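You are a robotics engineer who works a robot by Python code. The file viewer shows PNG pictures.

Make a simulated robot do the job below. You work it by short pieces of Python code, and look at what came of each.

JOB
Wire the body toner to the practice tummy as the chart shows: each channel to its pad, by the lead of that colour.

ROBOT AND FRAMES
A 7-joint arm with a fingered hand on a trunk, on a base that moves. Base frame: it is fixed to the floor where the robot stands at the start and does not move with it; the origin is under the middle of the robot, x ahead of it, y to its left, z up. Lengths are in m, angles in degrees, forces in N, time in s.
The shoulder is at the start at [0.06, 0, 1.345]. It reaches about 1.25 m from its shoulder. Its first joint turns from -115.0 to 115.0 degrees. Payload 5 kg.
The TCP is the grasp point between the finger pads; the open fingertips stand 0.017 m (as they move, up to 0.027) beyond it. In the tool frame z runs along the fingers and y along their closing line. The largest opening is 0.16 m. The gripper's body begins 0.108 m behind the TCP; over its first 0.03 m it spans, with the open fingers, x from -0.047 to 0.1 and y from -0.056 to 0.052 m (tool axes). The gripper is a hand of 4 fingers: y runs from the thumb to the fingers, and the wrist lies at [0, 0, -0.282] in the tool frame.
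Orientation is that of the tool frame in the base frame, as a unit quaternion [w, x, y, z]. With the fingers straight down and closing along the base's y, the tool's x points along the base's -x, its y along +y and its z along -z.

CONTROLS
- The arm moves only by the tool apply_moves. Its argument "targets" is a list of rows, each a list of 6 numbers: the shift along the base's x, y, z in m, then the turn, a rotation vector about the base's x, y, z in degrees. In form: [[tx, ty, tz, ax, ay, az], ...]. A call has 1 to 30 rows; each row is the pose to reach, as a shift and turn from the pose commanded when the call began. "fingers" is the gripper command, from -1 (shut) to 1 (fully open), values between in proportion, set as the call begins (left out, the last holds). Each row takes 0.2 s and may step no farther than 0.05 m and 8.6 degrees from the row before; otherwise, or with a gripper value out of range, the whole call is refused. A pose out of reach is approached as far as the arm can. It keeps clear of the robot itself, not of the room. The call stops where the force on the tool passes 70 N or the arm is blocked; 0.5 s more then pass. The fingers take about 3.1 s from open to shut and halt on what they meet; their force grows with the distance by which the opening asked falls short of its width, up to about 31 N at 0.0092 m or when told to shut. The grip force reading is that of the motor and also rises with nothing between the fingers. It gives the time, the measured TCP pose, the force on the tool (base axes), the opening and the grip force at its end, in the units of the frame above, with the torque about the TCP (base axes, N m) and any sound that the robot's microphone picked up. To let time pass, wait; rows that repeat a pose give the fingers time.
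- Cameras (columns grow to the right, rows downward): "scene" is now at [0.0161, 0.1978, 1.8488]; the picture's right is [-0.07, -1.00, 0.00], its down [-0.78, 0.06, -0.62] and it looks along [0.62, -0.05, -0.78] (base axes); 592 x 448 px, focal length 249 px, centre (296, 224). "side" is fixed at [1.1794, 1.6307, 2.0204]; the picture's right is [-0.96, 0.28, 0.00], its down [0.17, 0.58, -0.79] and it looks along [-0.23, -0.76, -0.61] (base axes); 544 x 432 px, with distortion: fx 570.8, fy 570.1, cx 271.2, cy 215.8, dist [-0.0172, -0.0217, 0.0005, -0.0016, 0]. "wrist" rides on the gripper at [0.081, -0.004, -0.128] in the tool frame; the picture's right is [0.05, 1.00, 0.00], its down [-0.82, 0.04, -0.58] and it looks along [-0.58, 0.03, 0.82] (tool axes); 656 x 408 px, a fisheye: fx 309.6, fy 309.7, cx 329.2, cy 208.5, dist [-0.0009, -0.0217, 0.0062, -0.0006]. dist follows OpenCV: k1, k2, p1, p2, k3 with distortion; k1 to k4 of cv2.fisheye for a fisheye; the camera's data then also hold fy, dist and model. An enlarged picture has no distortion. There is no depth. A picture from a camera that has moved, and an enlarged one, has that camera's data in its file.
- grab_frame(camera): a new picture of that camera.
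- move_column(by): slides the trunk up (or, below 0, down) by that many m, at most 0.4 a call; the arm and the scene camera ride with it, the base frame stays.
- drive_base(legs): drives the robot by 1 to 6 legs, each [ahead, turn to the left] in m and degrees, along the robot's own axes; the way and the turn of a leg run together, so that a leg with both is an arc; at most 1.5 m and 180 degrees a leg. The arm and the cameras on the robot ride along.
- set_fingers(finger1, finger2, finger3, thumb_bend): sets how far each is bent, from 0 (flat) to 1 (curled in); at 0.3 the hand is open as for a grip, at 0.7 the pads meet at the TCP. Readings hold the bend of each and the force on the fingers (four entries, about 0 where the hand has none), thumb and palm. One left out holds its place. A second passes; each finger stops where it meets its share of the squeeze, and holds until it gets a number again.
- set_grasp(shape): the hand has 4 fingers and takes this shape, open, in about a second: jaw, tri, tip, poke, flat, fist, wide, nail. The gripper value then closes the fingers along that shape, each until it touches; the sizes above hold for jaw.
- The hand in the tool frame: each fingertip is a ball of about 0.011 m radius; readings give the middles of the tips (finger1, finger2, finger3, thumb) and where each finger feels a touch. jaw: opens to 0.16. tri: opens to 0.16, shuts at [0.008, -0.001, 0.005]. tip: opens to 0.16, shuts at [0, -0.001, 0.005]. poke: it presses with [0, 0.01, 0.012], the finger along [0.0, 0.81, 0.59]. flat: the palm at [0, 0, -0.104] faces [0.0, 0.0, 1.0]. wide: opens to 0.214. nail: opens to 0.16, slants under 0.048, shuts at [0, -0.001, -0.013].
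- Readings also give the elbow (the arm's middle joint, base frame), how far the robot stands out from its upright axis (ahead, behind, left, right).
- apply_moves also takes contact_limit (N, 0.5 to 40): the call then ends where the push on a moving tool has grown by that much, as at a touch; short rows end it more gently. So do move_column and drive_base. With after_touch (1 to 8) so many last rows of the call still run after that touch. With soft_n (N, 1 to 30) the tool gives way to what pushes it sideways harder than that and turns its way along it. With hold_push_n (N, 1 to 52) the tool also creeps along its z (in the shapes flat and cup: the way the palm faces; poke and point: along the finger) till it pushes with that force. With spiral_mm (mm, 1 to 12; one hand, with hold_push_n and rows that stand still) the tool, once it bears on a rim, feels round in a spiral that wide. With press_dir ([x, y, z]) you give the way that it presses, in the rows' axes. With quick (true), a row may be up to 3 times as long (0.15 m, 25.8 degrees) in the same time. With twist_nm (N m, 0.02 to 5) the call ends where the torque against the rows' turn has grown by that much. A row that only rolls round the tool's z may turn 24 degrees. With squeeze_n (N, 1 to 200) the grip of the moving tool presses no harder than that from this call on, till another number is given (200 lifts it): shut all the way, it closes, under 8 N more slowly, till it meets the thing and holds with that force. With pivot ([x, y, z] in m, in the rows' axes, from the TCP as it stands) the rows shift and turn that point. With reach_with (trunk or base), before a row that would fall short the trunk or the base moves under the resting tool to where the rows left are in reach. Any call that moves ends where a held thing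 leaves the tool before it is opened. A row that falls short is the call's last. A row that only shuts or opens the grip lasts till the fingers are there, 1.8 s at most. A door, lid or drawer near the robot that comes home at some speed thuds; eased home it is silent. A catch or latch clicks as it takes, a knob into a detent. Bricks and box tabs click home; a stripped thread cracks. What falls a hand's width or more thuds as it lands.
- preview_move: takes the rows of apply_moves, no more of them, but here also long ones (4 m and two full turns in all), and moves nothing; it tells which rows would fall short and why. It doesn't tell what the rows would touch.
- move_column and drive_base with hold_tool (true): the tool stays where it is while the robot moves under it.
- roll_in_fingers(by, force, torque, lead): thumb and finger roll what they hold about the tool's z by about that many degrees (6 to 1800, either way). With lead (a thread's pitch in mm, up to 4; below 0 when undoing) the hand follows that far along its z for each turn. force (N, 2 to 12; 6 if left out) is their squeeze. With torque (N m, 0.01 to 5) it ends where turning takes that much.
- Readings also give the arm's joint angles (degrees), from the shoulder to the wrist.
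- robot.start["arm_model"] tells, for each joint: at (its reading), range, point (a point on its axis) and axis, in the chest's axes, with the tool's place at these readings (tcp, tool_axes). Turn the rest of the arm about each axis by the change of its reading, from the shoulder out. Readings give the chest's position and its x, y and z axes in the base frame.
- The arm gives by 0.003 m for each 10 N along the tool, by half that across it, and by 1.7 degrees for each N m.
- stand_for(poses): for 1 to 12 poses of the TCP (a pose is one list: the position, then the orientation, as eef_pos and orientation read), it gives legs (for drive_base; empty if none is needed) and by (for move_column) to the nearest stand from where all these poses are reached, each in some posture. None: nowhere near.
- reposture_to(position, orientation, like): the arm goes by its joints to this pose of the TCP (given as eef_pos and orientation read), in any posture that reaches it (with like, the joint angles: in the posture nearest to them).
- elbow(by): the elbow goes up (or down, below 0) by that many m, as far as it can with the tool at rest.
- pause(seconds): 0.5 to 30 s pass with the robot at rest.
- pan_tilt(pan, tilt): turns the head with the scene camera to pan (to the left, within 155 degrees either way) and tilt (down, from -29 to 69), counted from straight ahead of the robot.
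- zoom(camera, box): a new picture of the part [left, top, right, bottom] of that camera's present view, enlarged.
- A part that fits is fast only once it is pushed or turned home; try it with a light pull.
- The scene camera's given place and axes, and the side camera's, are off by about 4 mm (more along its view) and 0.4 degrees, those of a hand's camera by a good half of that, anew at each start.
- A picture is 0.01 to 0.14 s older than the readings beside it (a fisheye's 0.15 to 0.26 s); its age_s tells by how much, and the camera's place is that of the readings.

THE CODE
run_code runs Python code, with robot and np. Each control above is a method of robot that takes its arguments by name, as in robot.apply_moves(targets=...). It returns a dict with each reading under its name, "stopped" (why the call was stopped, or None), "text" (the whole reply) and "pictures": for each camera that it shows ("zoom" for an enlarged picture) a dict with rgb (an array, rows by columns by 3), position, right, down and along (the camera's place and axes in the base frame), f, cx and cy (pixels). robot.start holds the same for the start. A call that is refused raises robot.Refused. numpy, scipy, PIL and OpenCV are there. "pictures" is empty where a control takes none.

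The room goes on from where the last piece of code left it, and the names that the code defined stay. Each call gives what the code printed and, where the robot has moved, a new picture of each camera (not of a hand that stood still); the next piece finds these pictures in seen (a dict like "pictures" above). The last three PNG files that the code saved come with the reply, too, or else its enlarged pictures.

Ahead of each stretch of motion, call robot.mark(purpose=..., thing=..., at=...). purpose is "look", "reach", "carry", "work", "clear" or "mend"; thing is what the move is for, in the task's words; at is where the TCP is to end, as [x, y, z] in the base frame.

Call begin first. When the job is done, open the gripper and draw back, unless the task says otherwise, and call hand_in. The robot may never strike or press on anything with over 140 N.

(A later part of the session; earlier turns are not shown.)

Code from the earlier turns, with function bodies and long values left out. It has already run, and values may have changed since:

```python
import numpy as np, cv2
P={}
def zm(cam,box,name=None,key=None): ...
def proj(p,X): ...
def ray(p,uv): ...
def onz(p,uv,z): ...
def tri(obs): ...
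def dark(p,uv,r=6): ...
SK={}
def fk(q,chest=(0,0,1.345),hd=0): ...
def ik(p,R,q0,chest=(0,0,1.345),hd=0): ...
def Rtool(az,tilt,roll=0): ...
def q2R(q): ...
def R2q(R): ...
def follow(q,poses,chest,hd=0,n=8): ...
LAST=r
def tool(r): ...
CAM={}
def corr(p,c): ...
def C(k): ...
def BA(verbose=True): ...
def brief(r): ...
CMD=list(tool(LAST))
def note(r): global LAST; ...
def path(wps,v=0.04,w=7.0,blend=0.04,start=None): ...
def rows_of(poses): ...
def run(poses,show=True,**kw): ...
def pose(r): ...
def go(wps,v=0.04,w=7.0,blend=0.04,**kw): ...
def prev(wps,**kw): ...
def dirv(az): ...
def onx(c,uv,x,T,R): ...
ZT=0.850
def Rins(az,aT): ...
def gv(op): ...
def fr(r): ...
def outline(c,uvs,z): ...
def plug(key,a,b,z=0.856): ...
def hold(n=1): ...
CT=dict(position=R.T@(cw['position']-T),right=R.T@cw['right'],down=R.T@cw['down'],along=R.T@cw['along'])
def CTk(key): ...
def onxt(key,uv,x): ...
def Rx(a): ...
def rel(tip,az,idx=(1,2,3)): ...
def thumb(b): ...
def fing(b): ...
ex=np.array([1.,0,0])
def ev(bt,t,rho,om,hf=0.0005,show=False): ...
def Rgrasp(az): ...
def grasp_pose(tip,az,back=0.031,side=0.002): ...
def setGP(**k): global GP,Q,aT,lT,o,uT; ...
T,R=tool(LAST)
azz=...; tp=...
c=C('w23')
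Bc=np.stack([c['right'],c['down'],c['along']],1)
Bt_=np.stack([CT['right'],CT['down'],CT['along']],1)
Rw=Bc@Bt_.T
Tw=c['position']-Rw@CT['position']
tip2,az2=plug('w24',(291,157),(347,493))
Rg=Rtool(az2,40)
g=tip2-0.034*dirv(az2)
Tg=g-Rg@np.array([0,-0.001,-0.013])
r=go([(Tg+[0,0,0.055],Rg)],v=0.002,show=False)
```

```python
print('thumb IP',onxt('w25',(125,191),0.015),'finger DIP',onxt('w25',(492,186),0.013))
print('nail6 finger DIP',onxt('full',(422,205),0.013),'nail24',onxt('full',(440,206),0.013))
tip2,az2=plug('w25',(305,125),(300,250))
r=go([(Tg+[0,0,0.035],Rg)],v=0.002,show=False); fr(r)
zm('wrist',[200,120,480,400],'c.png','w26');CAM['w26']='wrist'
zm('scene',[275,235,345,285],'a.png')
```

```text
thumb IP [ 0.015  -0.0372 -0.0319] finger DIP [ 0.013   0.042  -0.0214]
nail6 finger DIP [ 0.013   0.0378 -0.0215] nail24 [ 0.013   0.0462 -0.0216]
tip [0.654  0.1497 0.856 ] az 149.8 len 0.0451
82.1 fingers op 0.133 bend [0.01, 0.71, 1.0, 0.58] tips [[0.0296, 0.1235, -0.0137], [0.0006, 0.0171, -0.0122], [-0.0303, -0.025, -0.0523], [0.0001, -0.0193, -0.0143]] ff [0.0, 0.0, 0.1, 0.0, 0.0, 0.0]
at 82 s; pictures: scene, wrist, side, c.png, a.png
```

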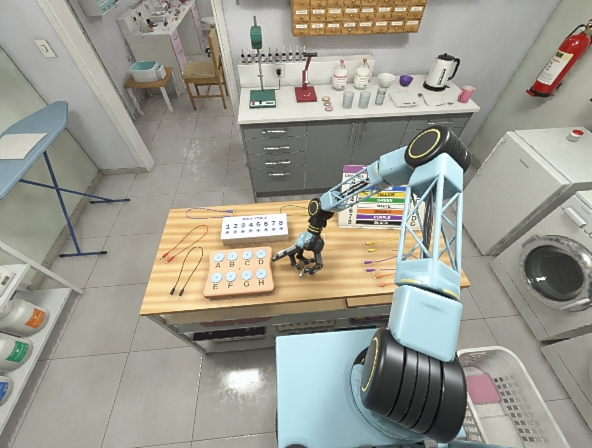

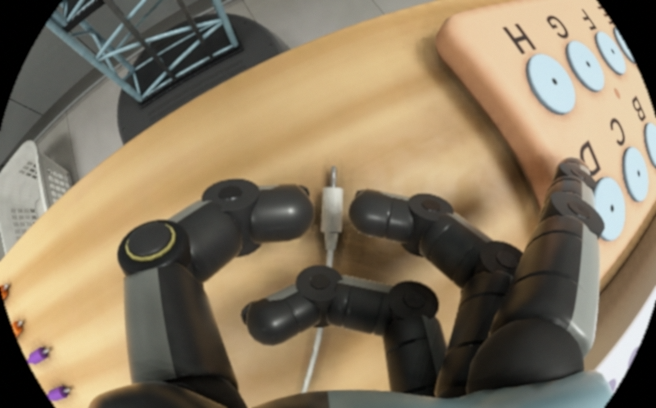

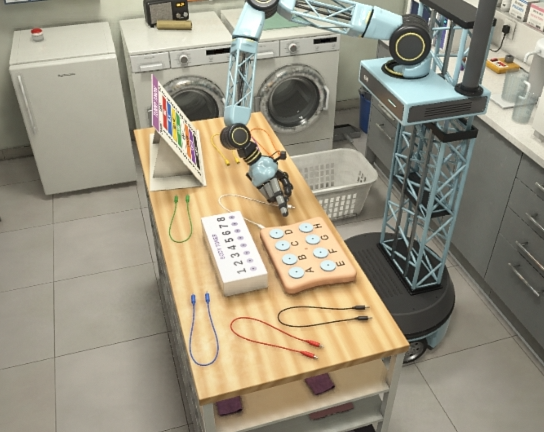

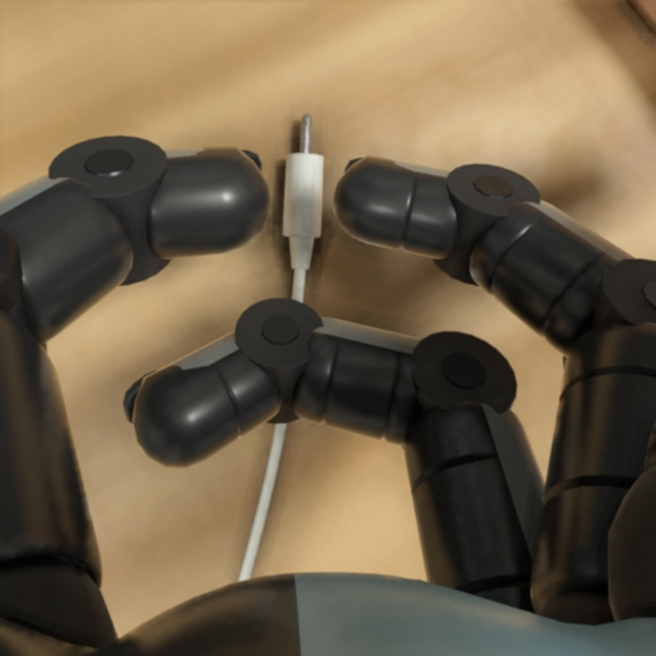

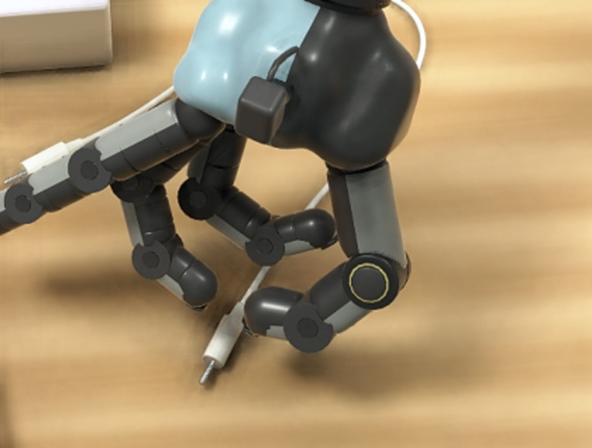

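```python
print('thumb IP',onxt('w26',(108,162),0.015))
tip2,az2=plug('w26',(306,114),(299,268)); rel(tip2,az2,(1,3))
NP=np.array([0,-0.0012,-0.013])
Rg=Rtool(az2-4,40); g=tip2-0.034*dirv(az2); g[2]=ZT+0.0135; Tg=g-Rg@NP
robot.mark(purpose='reach',thing='plug of the white lead',at=Tg.tolist())
r=go([(Tg+[0,0,0.02],Rg),(Tg+[0,0,0.004],Rg)],v=0.008,blend=0.004,show=False); rel(tip2,az2,(1,3))
r=go([(Tg+[0,0,-0.003],Rg)],v=0.0015,contact_limit=3); fr(r); rel(tip2,az2,(0,1,3))
zm('wrist',[260,130,400,270],'c.png','w27');CAM['w27']='wrist'
zm('scene',[275,235,345,285],'a.png')
```

```text
thumb IP [ 0.015  -0.0434 -0.0214]
tip [0.6536 0.1505 0.856 ] az 149.5 len 0.0500
1 along -0.0293 lateral 0.0159 z 0.0471
3 along -0.0312 lateral -0.0205 z 0.0482
1 along -0.0332 lateral 0.0197 z 0.0160
3 along -0.0330 lateral -0.0175 z 0.0173
t 85.3 stop: stopped in row 6: the force on the tool changed by as much as was asked; the commanded pose now lies on the row's line, as far along as the tool got | pos [0.6774, 0.1412, 0.8558] F [-0.5, 0.1, 2.5]  Tq [-0.06, -0.09, 0.03]
   bend [0.01, 0.71, 1.0, 0.59] ff [0.0, 0.0, 0.0, 0.0, 0.0, 0.0] q [26.3, 75.4, 37.8, 102.5, -22.8, 47.7, -36.9]
   > joints allow a turn about the tool's z of: [270.0, -160.0]
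   > stopped in row 6: the force on the tool changed by as much as was asked; the commanded pose now lies on the row's line, as far along as the tool got
85.3 fingers op 0.1332 bend [0.01, 0.71, 1.0, 0.59] tips [[0.0296, 0.1235, -0.0137], [0.0006, 0.0171, -0.0122], [-0.0303, -0.025, -0.0523], [0.0002, -0.0205, -0.0142]] ff [0.0, 0.0, 0.0, 0.0, 0.0, 0.0]
0 along -0.0195 lateral 0.1283 z 0.0351
1 along -0.0337 lateral 0.0207 z 0.0155
3 along -0.0329 lateral -0.0169 z 0.0168
at 85 s; pictures: scene, wrist, side, c.png, a.png
```

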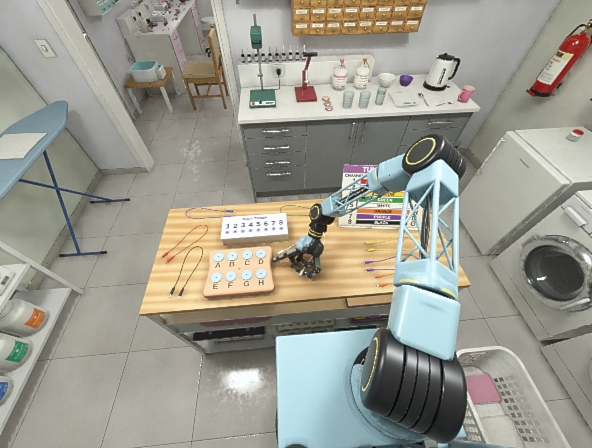

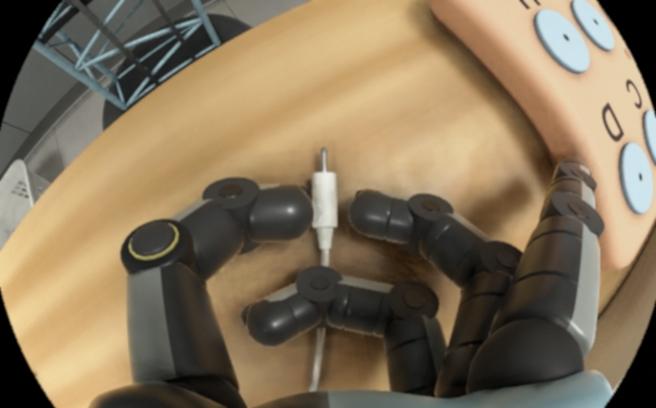

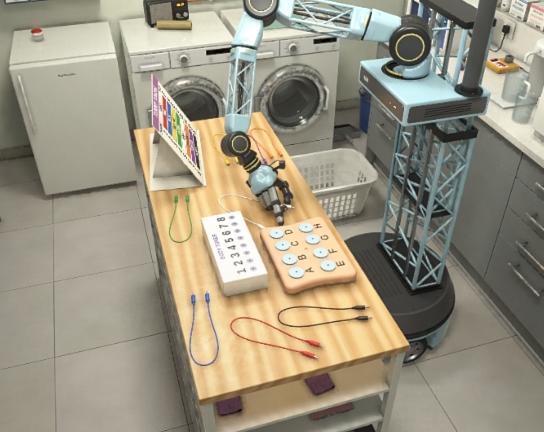

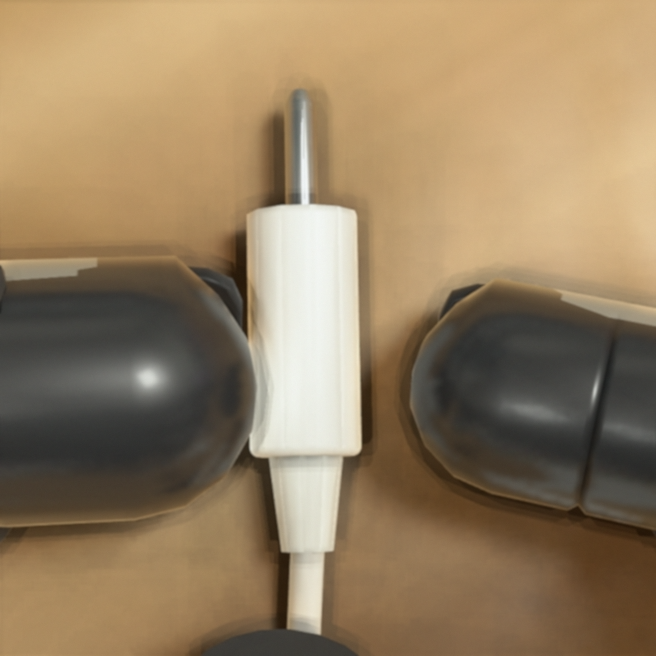

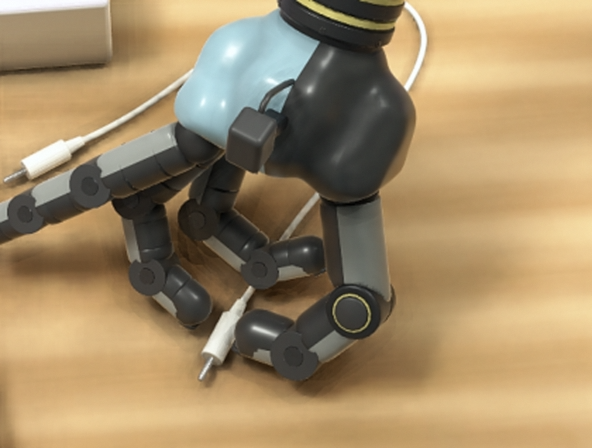

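```python
Pw=CMD[0]+CMD[1]@NP
Rg=Rtool(az2-3,37.5); Tg=Pw+[0,0,-0.0018]-Rg@NP
r=go([(Tg,Rg)],v=0.002,w=1.5); rel(tip2,az2,(1,3))
r=note(robot.set_fingers(finger2=0.80)); brief(r); fr(r); rel(tip2,az2,(1,3))
zm('wrist',[260,130,400,270],'c.png','w28');CAM['w28']='wrist'
zm('scene',[275,235,345,285],'a.png')
```

```text
t 86.5 stop: None | pos [0.6781, 0.1396, 0.8528] F [-0.4, 0.6, 2.4]  Tq [-0.07, -0.07, -0.02]
   bend [0.01, 0.71, 1.0, 0.59] ff [0.0, 0.2, 0.0, 0.0, 1.2, 0.0] q [25.5, 74.0, 36.9, 104.1, -24.1, 44.7, -35.9]
   > touch: [-, -, -, [-0.0065, -0.0198, -0.0028]]
   > joints allow a turn about the tool's z of: [280.0, -160.0]
1 along -0.0346 lateral 0.0197 z 0.0129
3 along -0.0339 lateral -0.0179 z 0.0141
t 87.7 stop: None | pos [0.6795, 0.1415, 0.8562] F [4.1, 4.0, 11.9] [1.8, 1.88, 7.94] Tq [-0.06, -0.06, 0.04]
   bend [0.01, 0.76, 1.0, 0.57] ff [0.0, 17.1, 0.0, 0.0, 4.8, 0.1] q [25.6, 73.9, 37.1, 104.0, -24.0, 45.0, -36.0]
   > touch: [-, [-0.0046, -0.0023, -0.0006], -, [-0.0013, -0.0146, -0.002]]
87.7 fingers op 0.1367 bend [0.01, 0.76, 1.0, 0.57] tips [[0.0296, 0.1235, -0.0137], [-0.0003, 0.0048, -0.0077], [-0.0303, -0.025, -0.0523], [0.0006, -0.0246, -0.0125]] ff [0.0, 17.1, 0.0, 0.0, 4.8, 0.1]
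1 along -0.0321 lateral 0.0099 z 0.0122
3 along -0.0325 lateral -0.0196 z 0.0163
at 88 s; pictures: scene, wrist, side, c.png, a.png
```

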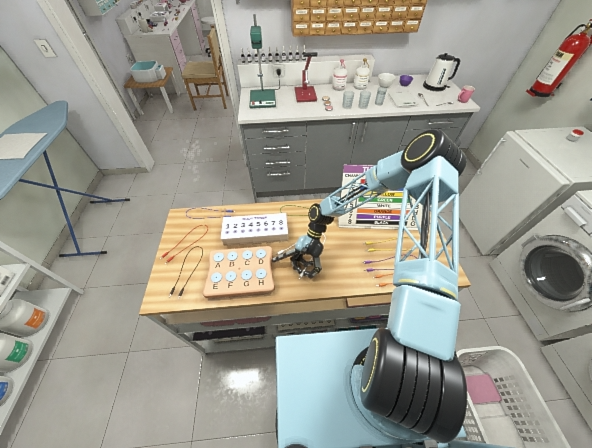

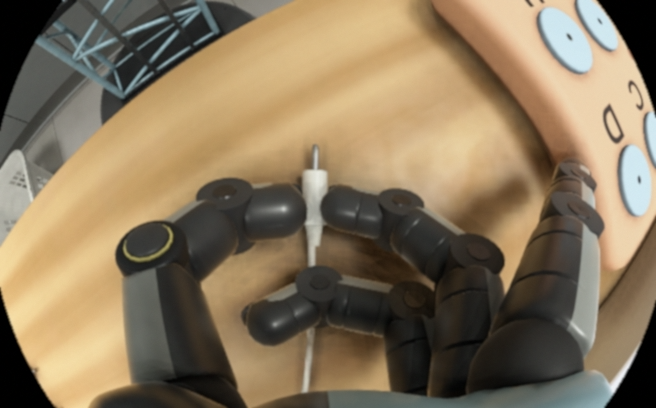

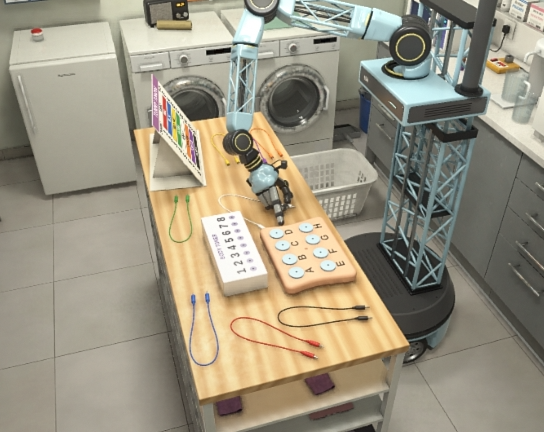

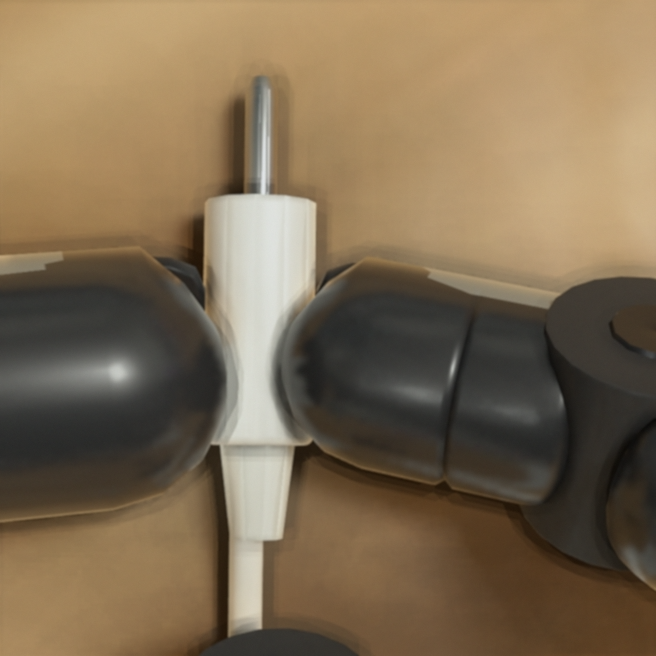

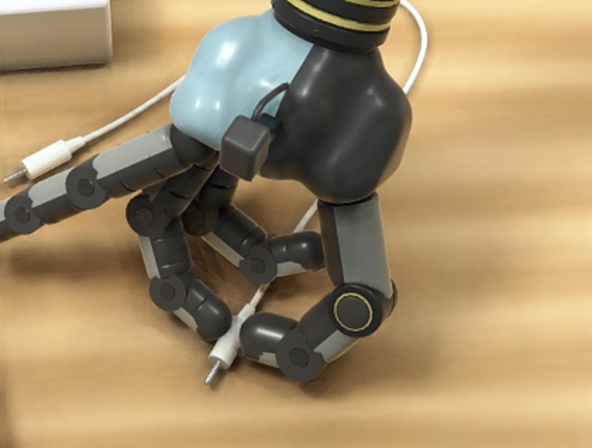

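```python
robot.mark(purpose='carry',thing='white lead to channel 5',at=[0.888,0.32,0.93])
r=go([(CMD[0]+[0,0,0.035],CMD[1])],v=0.008); fr(r)
zm('wrist',[260,130,400,270],'b.png','w29');CAM['w29']='wrist'
if not r['stopped']:
    r=hold(3); brief(r); fr(r)
zm('wrist',[260,130,400,270],'c.png','w30');CAM['w30']='wrist'
zm('scene',[275,235,345,285],'a.png','sc30');CAM['sc30']='scene'
```

```text
t 89.5 stop: None | pos [0.676, 0.1396, 0.8865] F [0.3, -1.1, -0.6]  Tq [0.0, 0.05, 0.0]
   bend [0.01, 0.77, 1.0, 0.58] ff [0.0, 0.0, 0.0, 0.0, 0.1, 0.0] q [26.5, 70.8, 38.4, 106.2, -22.8, 46.0, -35.6]
   > joints allow a turn about the tool's z of: [280.0, -170.0]
89.5 fingers op 0.1356 bend [0.01, 0.77, 1.0, 0.58] tips [[0.0296, 0.1235, -0.0137], [-0.0003, -0.0045, -0.0045], [-0.0303, -0.025, -0.0523], [0.0, -0.024, -0.0131]] ff [0.0, 0.0, 0.0, 0.0, 0.1, 0.0]
t 91.0 stop: None | pos [0.6759, 0.1396, 0.8864] F [-0.1, -1.2, 0.0] [0.05, 0.21, -0.08] Tq [0.03, -0.02, 0.02]
   bend [0.01, 0.77, 1.0, 0.57] ff [0.1, 0.0, 0.1, 0.1, 0.1, 0.0] q [26.5, 70.9, 38.4, 106.2, -22.8, 46.1, -35.6]
91.0 fingers op 0.1355 bend [0.01, 0.77, 1.0, 0.57] tips [[0.0296, 0.1235, -0.0137], [-0.0003, -0.0045, -0.0045], [-0.0303, -0.025, -0.0523], [0.0, -0.024, -0.0131]] ff [0.1, 0.0, 0.1, 0.1, 0.1, 0.0]
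at 91 s; pictures: scene, wrist, side, b.png, c.png, a.png
```

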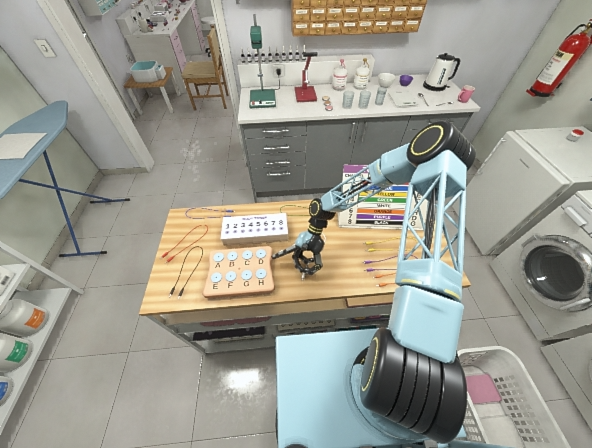

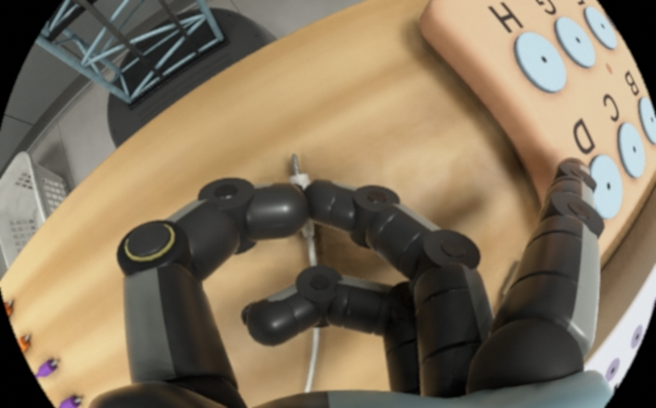

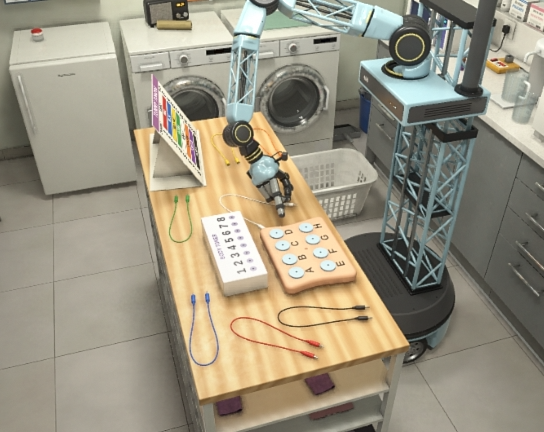

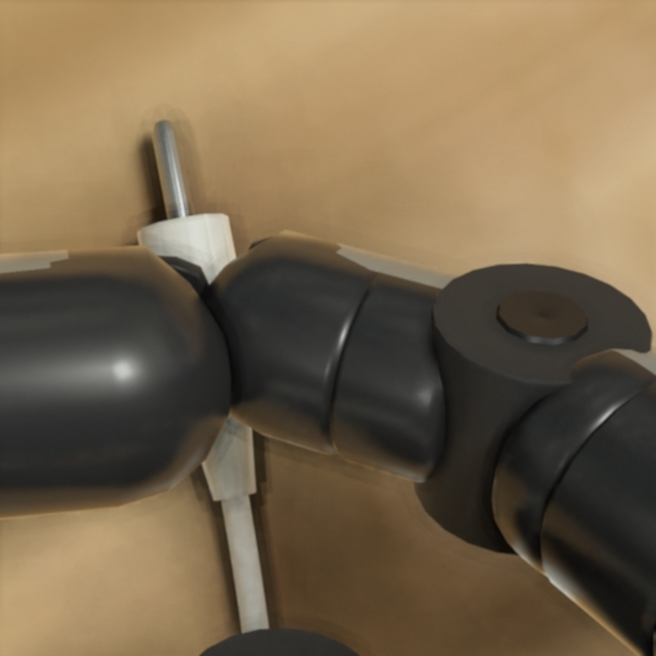

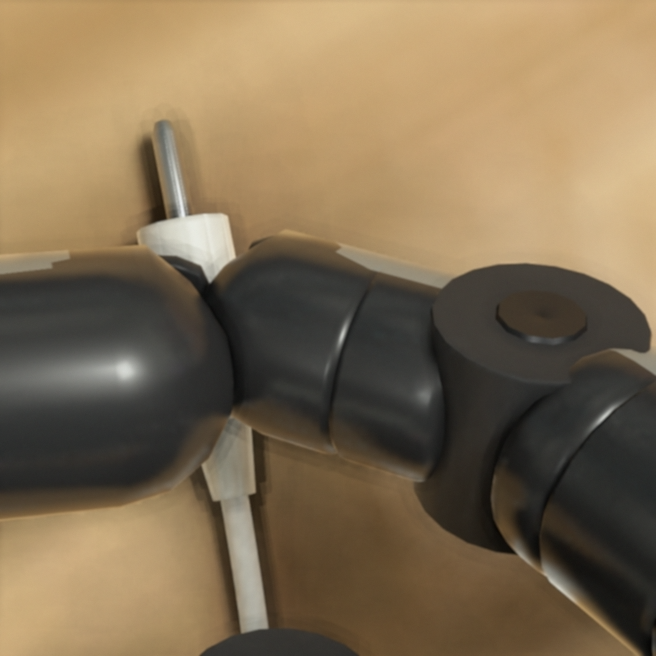

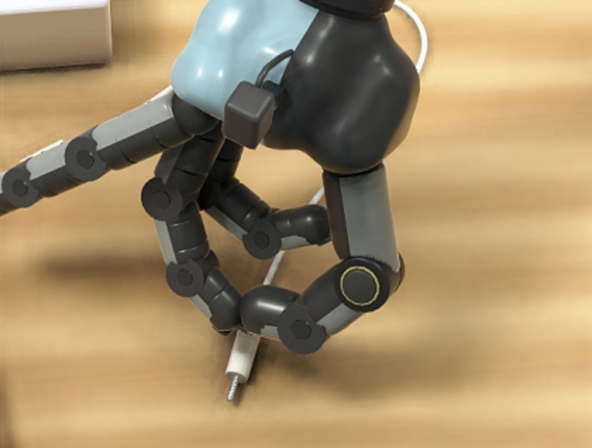

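```python
robot.mark(purpose='mend',thing='plug of the white lead',at=[0.675,0.125,0.85])
Rg=Rtool(152,0)
r=go([(CMD[0]+[0,-0.005,0.02],Rg)],v=0.02,w=5,show=False)
r=go([(np.array([0.675,0.125,0.885]),Rg)],v=0.004,fingers=gv(0.02)); fr(r)
zm('wrist',[260,110,400,250],'c.png','w31');CAM['w31']='wrist'
zm('scene',[275,235,345,285],'a.png','sc31');CAM['sc31']='scene'
```

```text
t 95.4 stop: None | pos [0.6748, 0.1243, 0.8835] F [-1.2, -0.1, 0.7]  Tq [0.0, 0.0, 0.0]
   bend [0.01, 0.71, 0.02, 0.56] ff [0.0, 0.1, 0.0, 0.1, 0.1, 0.0] q [-13.2, 50.9, 2.2, 127.3, -43.2, 1.9, -4.3]
   > joints allow a turn about the tool's z of: [300.0, -200.0]
95.4 nail op 0.0185 bend [0.01, 0.71, 0.02, 0.56] tips [[0.0296, 0.1235, -0.0137], [0.0003, 0.0197, -0.0114], [-0.0307, 0.1253, -0.0148], [-0.0002, -0.0218, -0.0143]] ff [0.0, 0.1, 0.0, 0.1, 0.1, 0.0]
at 95 s; pictures: scene, wrist, side, c.png, a.png
```

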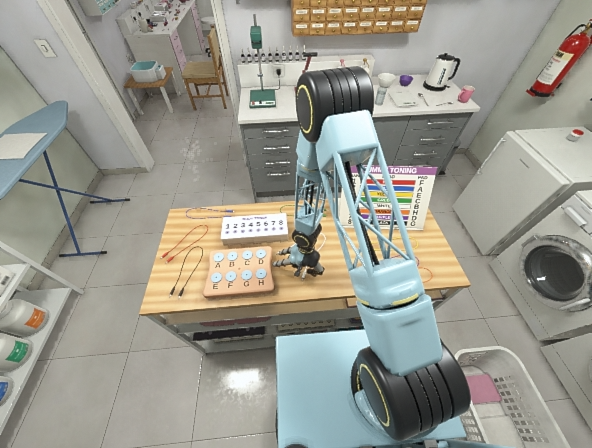

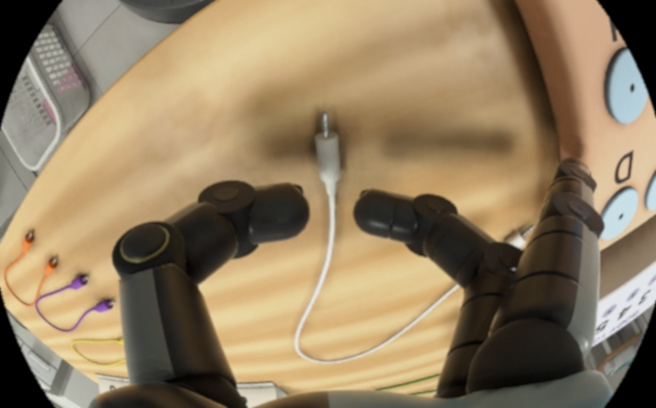

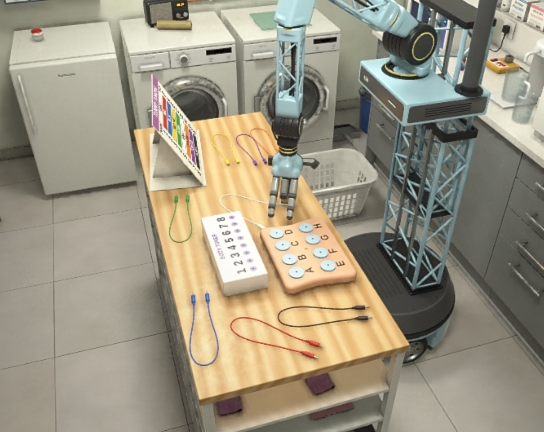

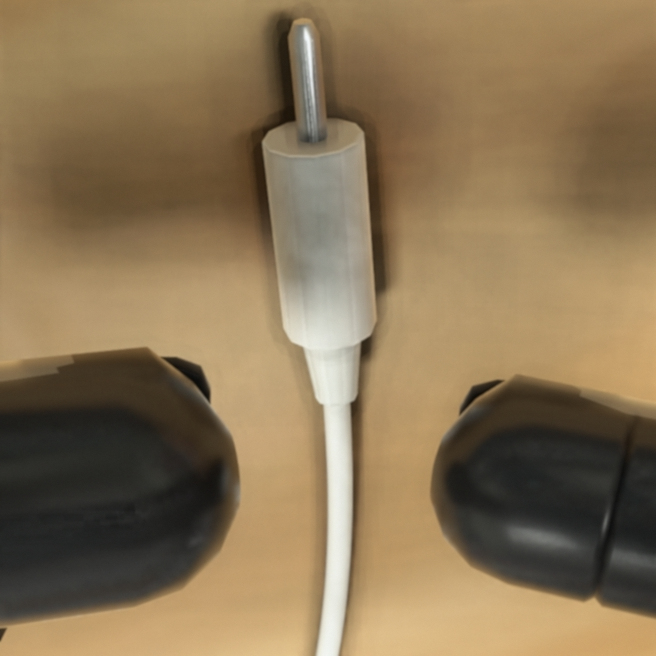

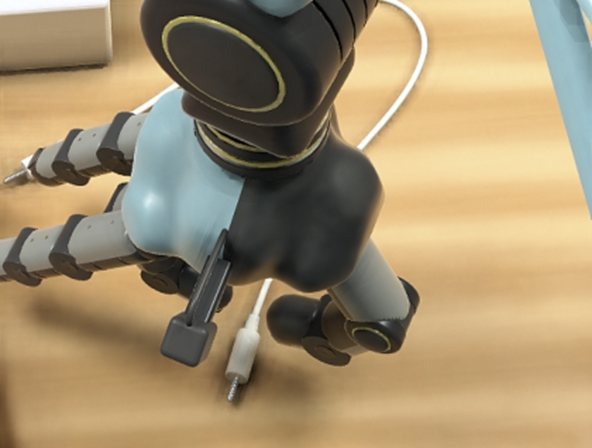

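```python
tip2,az2=plug('w31',(303,19),(337,402)); rel(tip2,az2,(1,3))
Rg=Rtool(az2-3,0); g=tip2-0.030*dirv(az2); g[2]=ZT-0.001; Tg=g-Rg@np.array([0,-0.0005,0])
print([(Tg+Rg@np.array(f)) for f in LAST['fingertips']])
robot.mark(purpose='reach',thing='plug of the white lead',at=Tg.tolist())
r=go([(Tg+[0,0,0.018],Rg),(Tg+[0,0,0.004],Rg)],v=0.008,blend=0.004); rel(tip2,az2,(0,1,2,3))
if not r['stopped']:
    r=run([(CMD[0].copy(),CMD[1].copy())]*4,hold_push_n=3); fr(r); rel(tip2,az2,(0,1,2,3))
zm('wrist',[260,110,400,250],'c.png','w32');CAM['w32']='wrist'
```

```text
tip [0.6421 0.137  0.856 ] az 159.4 len 0.0514
1 along -0.0373 lateral 0.0190 z 0.0451
3 along -0.0324 lateral -0.0222 z 0.0476
[array([0.6927, 0.2519, 0.8627]), array([0.678 , 0.1451, 0.8604]), array([0.7487, 0.2295, 0.8638]), array([0.6619, 0.1069, 0.8633])]
t 97.1 stop: None | pos [0.6706, 0.1259, 0.8522] F [0.1, 1.3, 0.6]  Tq [0.03, -0.02, 0.01]
   bend [0.02, 0.71, 0.02, 0.56] ff [0.0, 0.0, 0.0, 0.1, 0.0, 0.1] q [-16.3, 54.9, -0.8, 126.0, -44.5, -1.6, -5.9]
   > joints allow a turn about the tool's z of: [310.0, -220.0]
0 along -0.0076 lateral 0.1243 z 0.0167
1 along -0.0314 lateral 0.0192 z 0.0138
2 along -0.0685 lateral 0.1228 z 0.0182
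3 along -0.0295 lateral -0.0223 z 0.0163
t 98.3 stop: None | pos [0.6705, 0.1265, 0.8482] F [-0.1, 0.2, 0.7] [0.31, -0.08, 0.25] Tq [0.0, -0.04, -0.02]
   bend [0.05, 0.71, 0.02, 0.56] ff [0.1, 0.1, 0.1, 0.1, 0.9, 0.0] q [-16.6, 55.3, -1.1, 125.8, -44.5, -1.9, -5.9]
   > touch: [-, -, -, [-0.0003, -0.0233, -0.0001]]
   > joints allow a turn about the tool's z of: [320.0, -220.0]
98.3 nail op 0.0193 bend [0.05, 0.71, 0.02, 0.56] tips [[0.0294, 0.1208, -0.0102], [0.0003, 0.0197, -0.0114], [-0.0307, 0.1253, -0.0148], [-0.0002, -0.0218, -0.0143]] ff [0.1, 0.1, 0.1, 0.1, 0.9, 0.0]
0 along -0.0079 lateral 0.1223 z 0.0094
1 along -0.0311 lateral 0.0197 z 0.0098
2 along -0.0681 lateral 0.1233 z 0.0139
3 along -0.0292 lateral -0.0218 z 0.0123
at 98 s; pictures: scene, wrist, side, c.png
```

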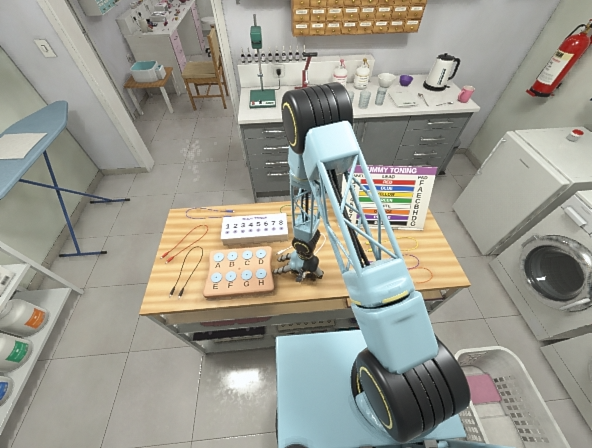

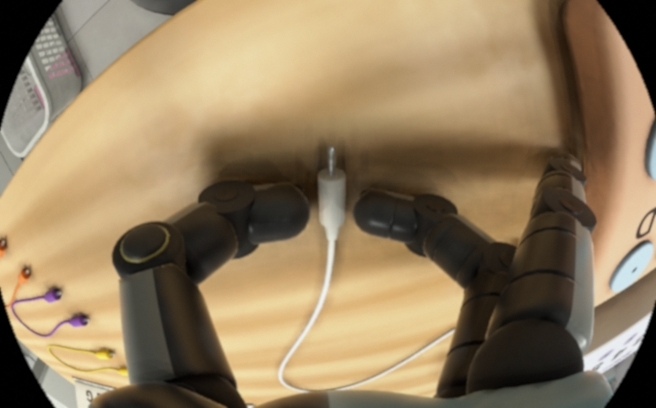

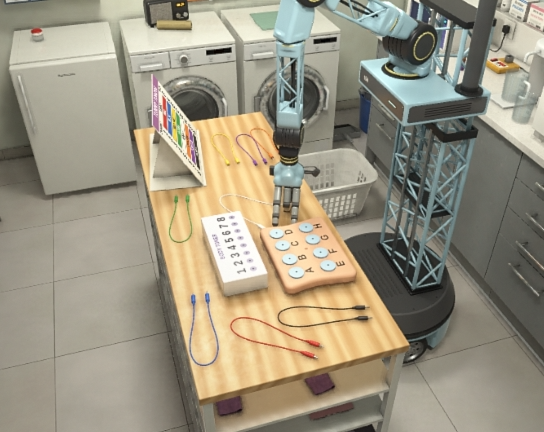

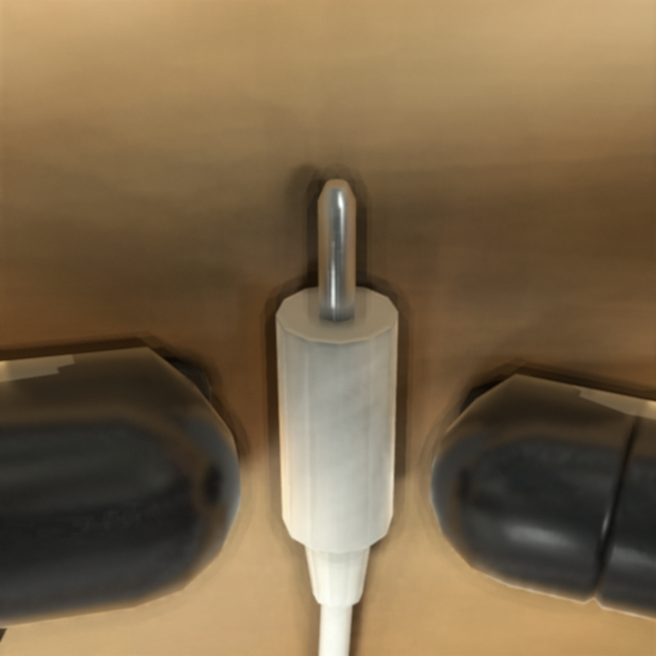

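```python
r=run([(CMD[0].copy(),CMD[1].copy())]*4,hold_push_n=3,fingers=-1,squeeze_n=5); fr(r); rel(tip2,az2,(1,3))
zm('wrist',[260,110,400,250],'b.png','w33');CAM['w33']='wrist'
```

```text
t 100.3 stop: None | pos [0.6715, 0.1252, 0.8503] F [1.0, 1.9, 5.6] [0.77, 1.93, 4.36] Tq [0.62, -0.3, 0.04]
   bend [0.1, 0.74, 0.12, 0.59] ff [2.8, 3.6, 3.2, 0.0, 3.8, 0.0] q [-16.3, 55.2, -1.2, 126.2, -44.7, -3.3, -6.1]
   > touch: [[0.0296, 0.1139, 0.0026], [0.0001, 0.0046, -0.0087], [-0.0298, 0.1119, 0.0028], [0.0003, -0.0073, -0.0101]]
   > joints allow a turn about the tool's z of: [320.0, -220.0]
100.3 nail op 0.0055 bend [0.1, 0.74, 0.12, 0.59] tips [[0.0299, 0.1135, -0.0064], [0.0003, 0.0123, -0.0119], [-0.03, 0.1133, -0.0057], [-0.0006, -0.0167, -0.0136]] ff [2.8, 3.6, 3.2, 0.0, 3.8, 0.0]
1 along -0.0320 lateral 0.0112 z 0.0125
3 along -0.0313 lateral -0.0178 z 0.0134
at 100 s; pictures: scene, wrist, side, b.png
```

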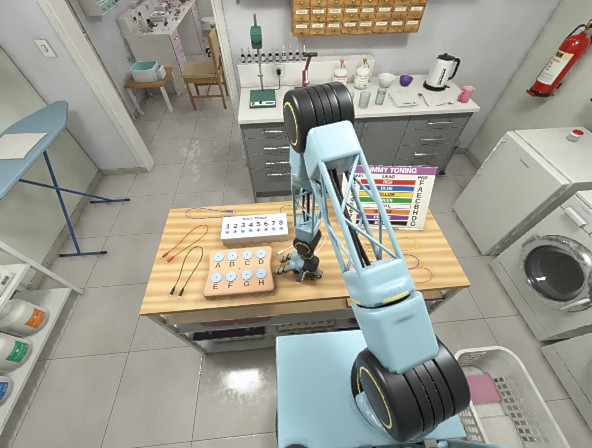

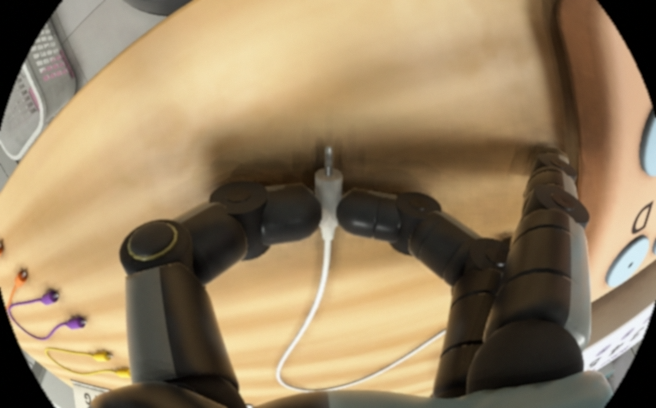

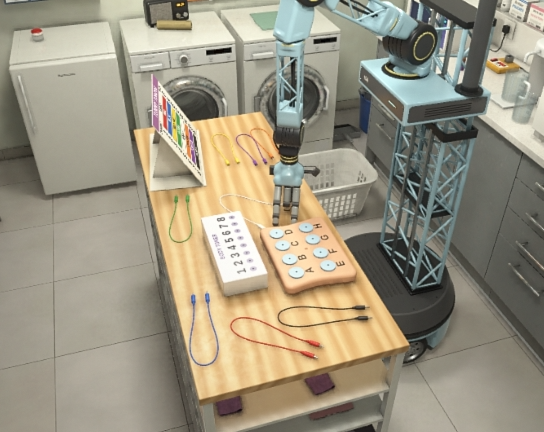

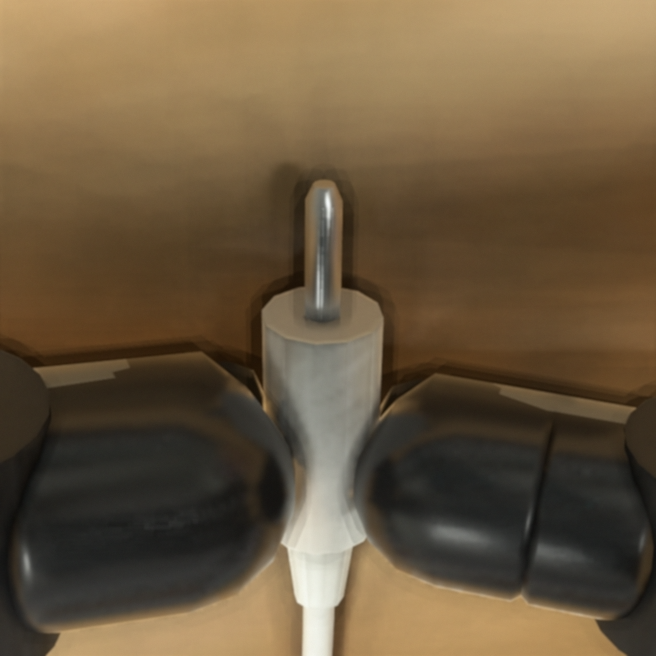

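```python
robot.mark(purpose='carry',thing='white lead to channel 5',at=[0.888,0.32,0.93])
r=go([(CMD[0]+[0,0,0.04],CMD[1])],v=0.008); fr(r)
zm('wrist',[260,110,400,250],'b.png','w34');CAM['w34']='wrist'
zm('scene',[275,235,345,285],'a.png','sc34');CAM['sc34']='scene'
zm('side',[245,150,335,222],'c.png','sd34');CAM['sd34']='side'
```

```text
t 102.2 stop: None | pos [0.6694, 0.1278, 0.888] F [-0.4, 0.5, 0.4]  Tq [-0.01, 0.02, 0.02]
   bend [0.15, 0.74, 0.23, 0.59] ff [0.0, 3.6, 0.0, 0.1, 3.8, 0.0] q [-13.3, 50.4, 2.4, 128.0, -44.8, 2.1, -6.7]
   > touch: [-, [0.0001, 0.004, -0.009], -, [0.0, -0.0068, -0.01]]
   > joints allow a turn about the tool's z of: [300.0, -200.0]
102.2 nail op 0.0055 bend [0.15, 0.74, 0.23, 0.59] tips [[0.03, 0.1081, -0.0006], [0.0003, 0.0123, -0.0119], [-0.0306, 0.0993, 0.001], [-0.0006, -0.0167, -0.0136]] ff [0.0, 3.6, 0.0, 0.1, 3.8, 0.0]
at 102 s; pictures: scene, wrist, side, b.png, a.png, c.png
```

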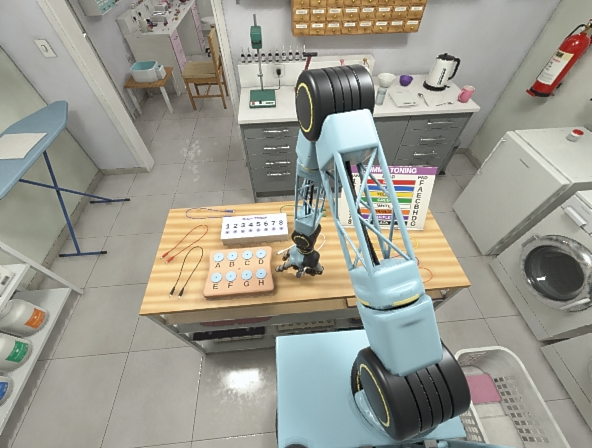

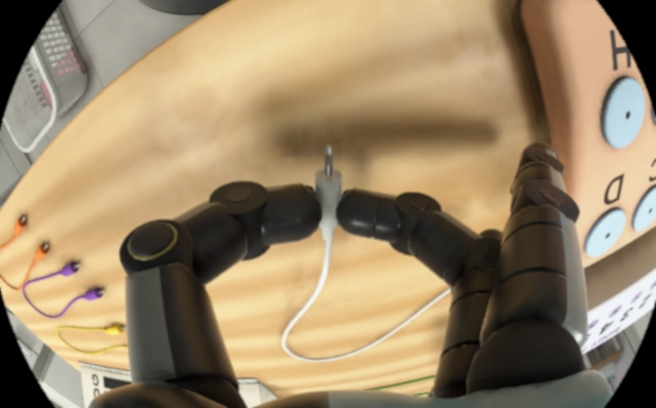

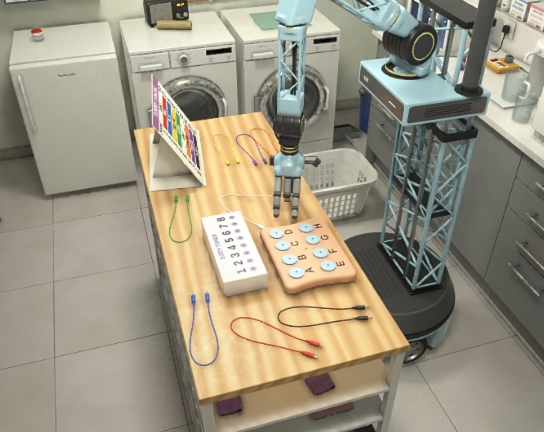

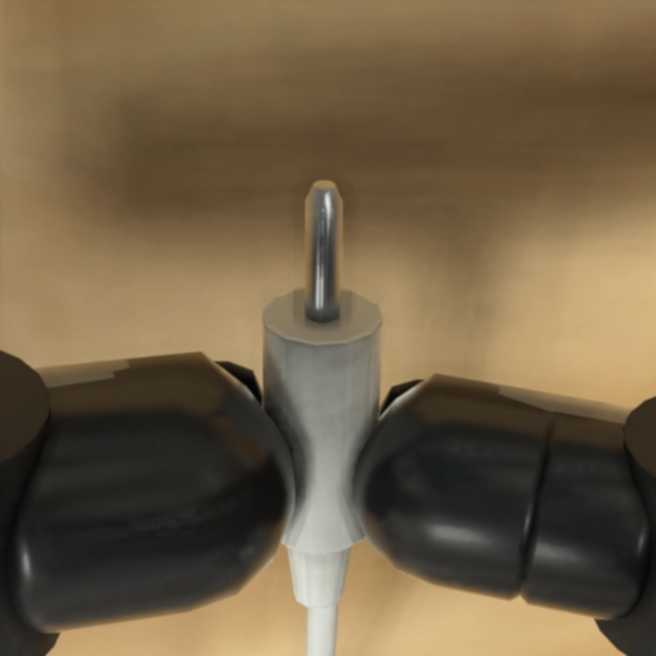

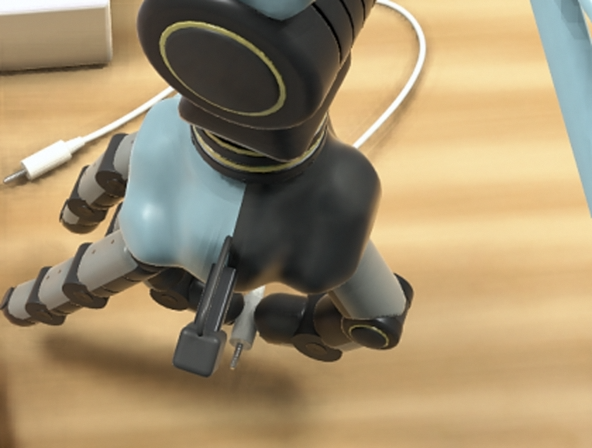

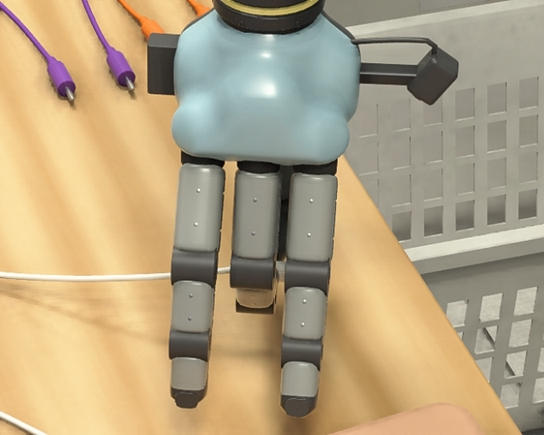

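```python
def onzt(key,uv,z):
    o,d=ray(CTk(key),uv); return o+d*(z-o[2])/d[2]
T,R=tool(LAST)
X,e=tri([(C('w34'),(324,184)),(C('sc34'),(233,370))]); print(R.T@(X-T),e)
for z in [-0.006,-0.0075,-0.009]:
    a=onzt('w34',(324,184),z); b=onzt('w34',(322,316),z); cc=onzt('w34',(316,600),z); print(z,a,b,cc,np.linalg.norm(a-cc),np.linalg.norm(onzt('w34',(262,316),z)-onzt('w34',(383,316),z)))
tipT=np.array([0.031,-0.001,-0.0075])
Ri=Rtool(90,-35); Ti=SK['5']-Ri@tipT
wps=[(CMD[0]+[0.03,0.01,0.09],Rtool(140,-5)),(Ti+[0,-0.02,0.07],Rtool(92,-32)),(Ti+[0,-0.004,0.025],Ri)]
prev(wps)
r=go(wps,v=0.03,w=6,blend=0.025,fingers=-1,squeeze_n=8); fr(r)
zm('wrist',[260,70,400,210],'c.png','w35');CAM['w35']='wrist'
zm('side',[190,180,280,252],'b.png','sd35');CAM['sd35']='side'
zm('scene',[215,185,305,255],'a.png','sc35');CAM['sc35']='scene'
```

```text
[ 0.0251 -0.0033  0.0035] [0.0004, 0.0004]
-0.006 [ 0.0305 -0.0028 -0.006 ] [ 0.0163 -0.0023 -0.006 ] [-0.021 -0.001 -0.006] 0.05152954486717878 0.012100733780564931
-0.0075 [ 0.0311 -0.0029 -0.0075] [ 0.0172 -0.0023 -0.0075] [-0.0197 -0.001  -0.0075] 0.050890292414223534 0.011950617497339005
-0.009 [ 0.0318 -0.0029 -0.009 ] [ 0.018  -0.0024 -0.009 ] [-0.0184 -0.0011 -0.009 ] 0.05025103996126828 0.011800501214113078
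every row is in reach
fingertips at the last pose, as now bent (base frame): [[0.996, 0.311, 0.93], [0.9, 0.294, 0.958], [0.988, 0.261, 0.962], [0.871, 0.296, 0.96]]
t 105.8 stop: None | pos [0.8897, 0.2871, 0.9472] F [0.4, 0.4, 1.1]  Tq [-0.01, -0.01, 0.01]
   bend [0.25, 0.74, 0.27, 0.59] ff [0.0, 5.9, 0.0, 0.0, 6.0, 0.0] q [-41.0, 67.9, -12.7, 71.8, -17.6, 63.6, 45.0]
   > touch: [-, [0.0, 0.0043, -0.0083], -, [0.0004, -0.007, -0.0102]]
   > joints allow a turn about the tool's z of: [170.0, -240.0]
105.8 nail op 0.0047 bend [0.25, 0.74, 0.27, 0.59] tips [[0.0298, 0.0965, 0.0044], [0.0003, 0.0123, -0.0119], [-0.0296, 0.0947, 0.0046], [-0.0003, -0.016, -0.0141]] ff [0.0, 5.9, 0.0, 0.0, 6.0, 0.0]
at 106 s; pictures: scene, wrist, side, c.png, b.png, a.png
```

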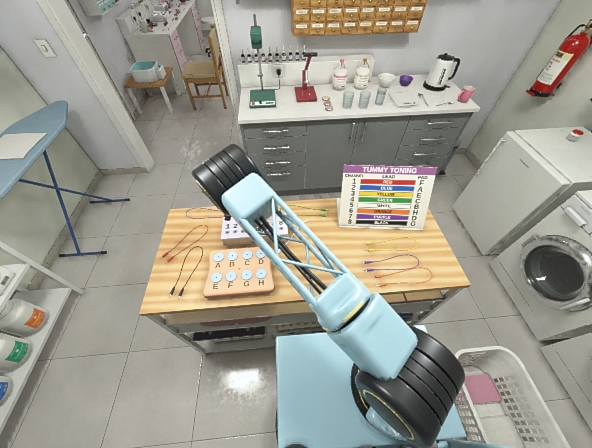

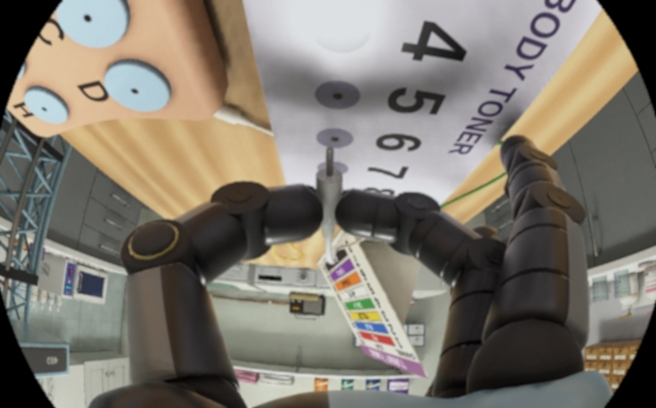

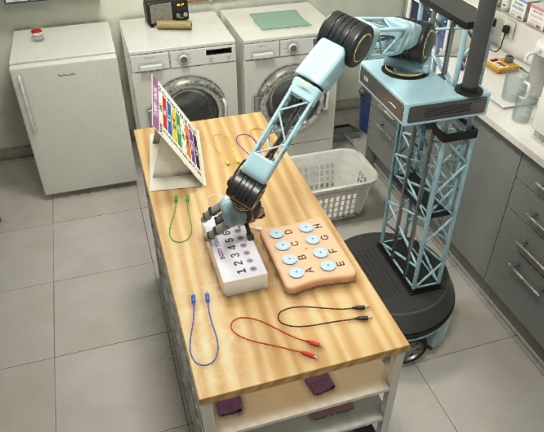

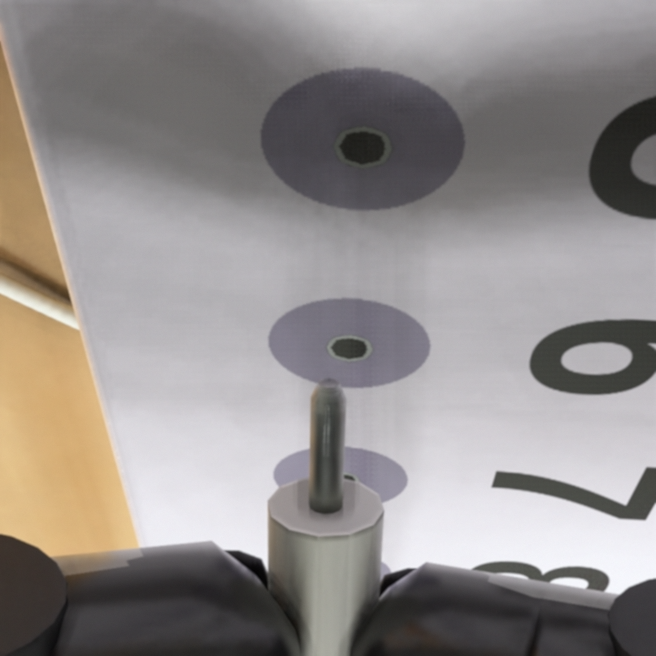

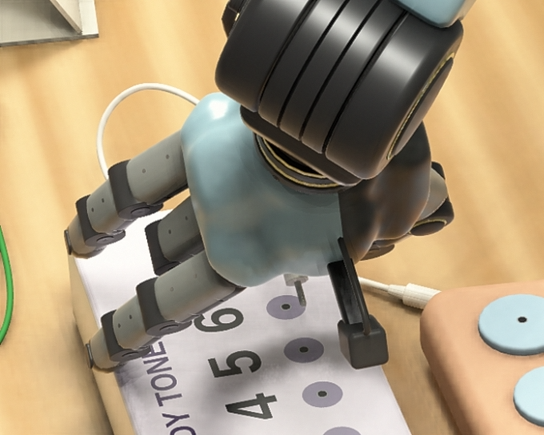

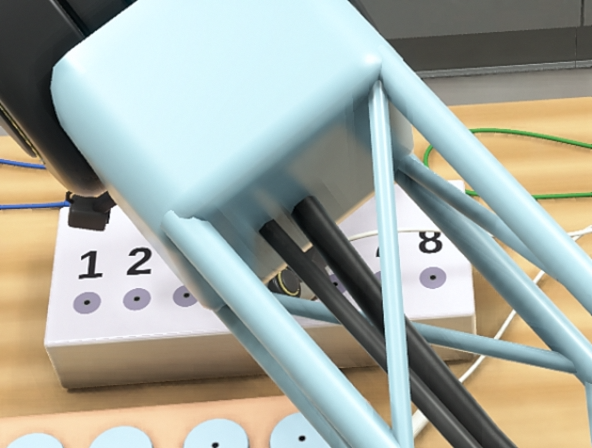

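```python
r=note(robot.set_fingers(finger1=0.0,finger3=0.0)); brief(r); fr(r)
zm('wrist',[260,70,400,210],'c.png','w36');CAM['w36']='wrist'
zm('wrist',[315,75,360,120],'b.png','w37');CAM['w37']='wrist'
```

```text
t 106.7 stop: None | pos [0.8898, 0.2871, 0.9474] F [-0.1, 0.0, 0.4] [0.07, 0.05, -0.04] Tq [-0.02, -0.02, 0.0]
   bend [0.14, 0.74, 0.17, 0.59] ff [0.1, 5.9, 0.1, 0.1, 6.0, 0.0] q [-41.0, 67.8, -12.7, 71.9, -17.6, 63.4, 45.0]
   > touch: [-, [-0.0001, 0.0034, -0.0091], -, [-0.0005, -0.0069, -0.0098]]
106.7 fingers op 0.1134 bend [0.14, 0.74, 0.17, 0.59] tips [[0.0296, 0.1081, -0.001], [0.0003, 0.0123, -0.0119], [-0.0297, 0.1073, -0.0024], [-0.0003, -0.016, -0.0141]] ff [0.1, 5.9, 0.1, 0.1, 6.0, 0.0]
at 107 s; pictures: scene, wrist, side, c.png, b.png
```

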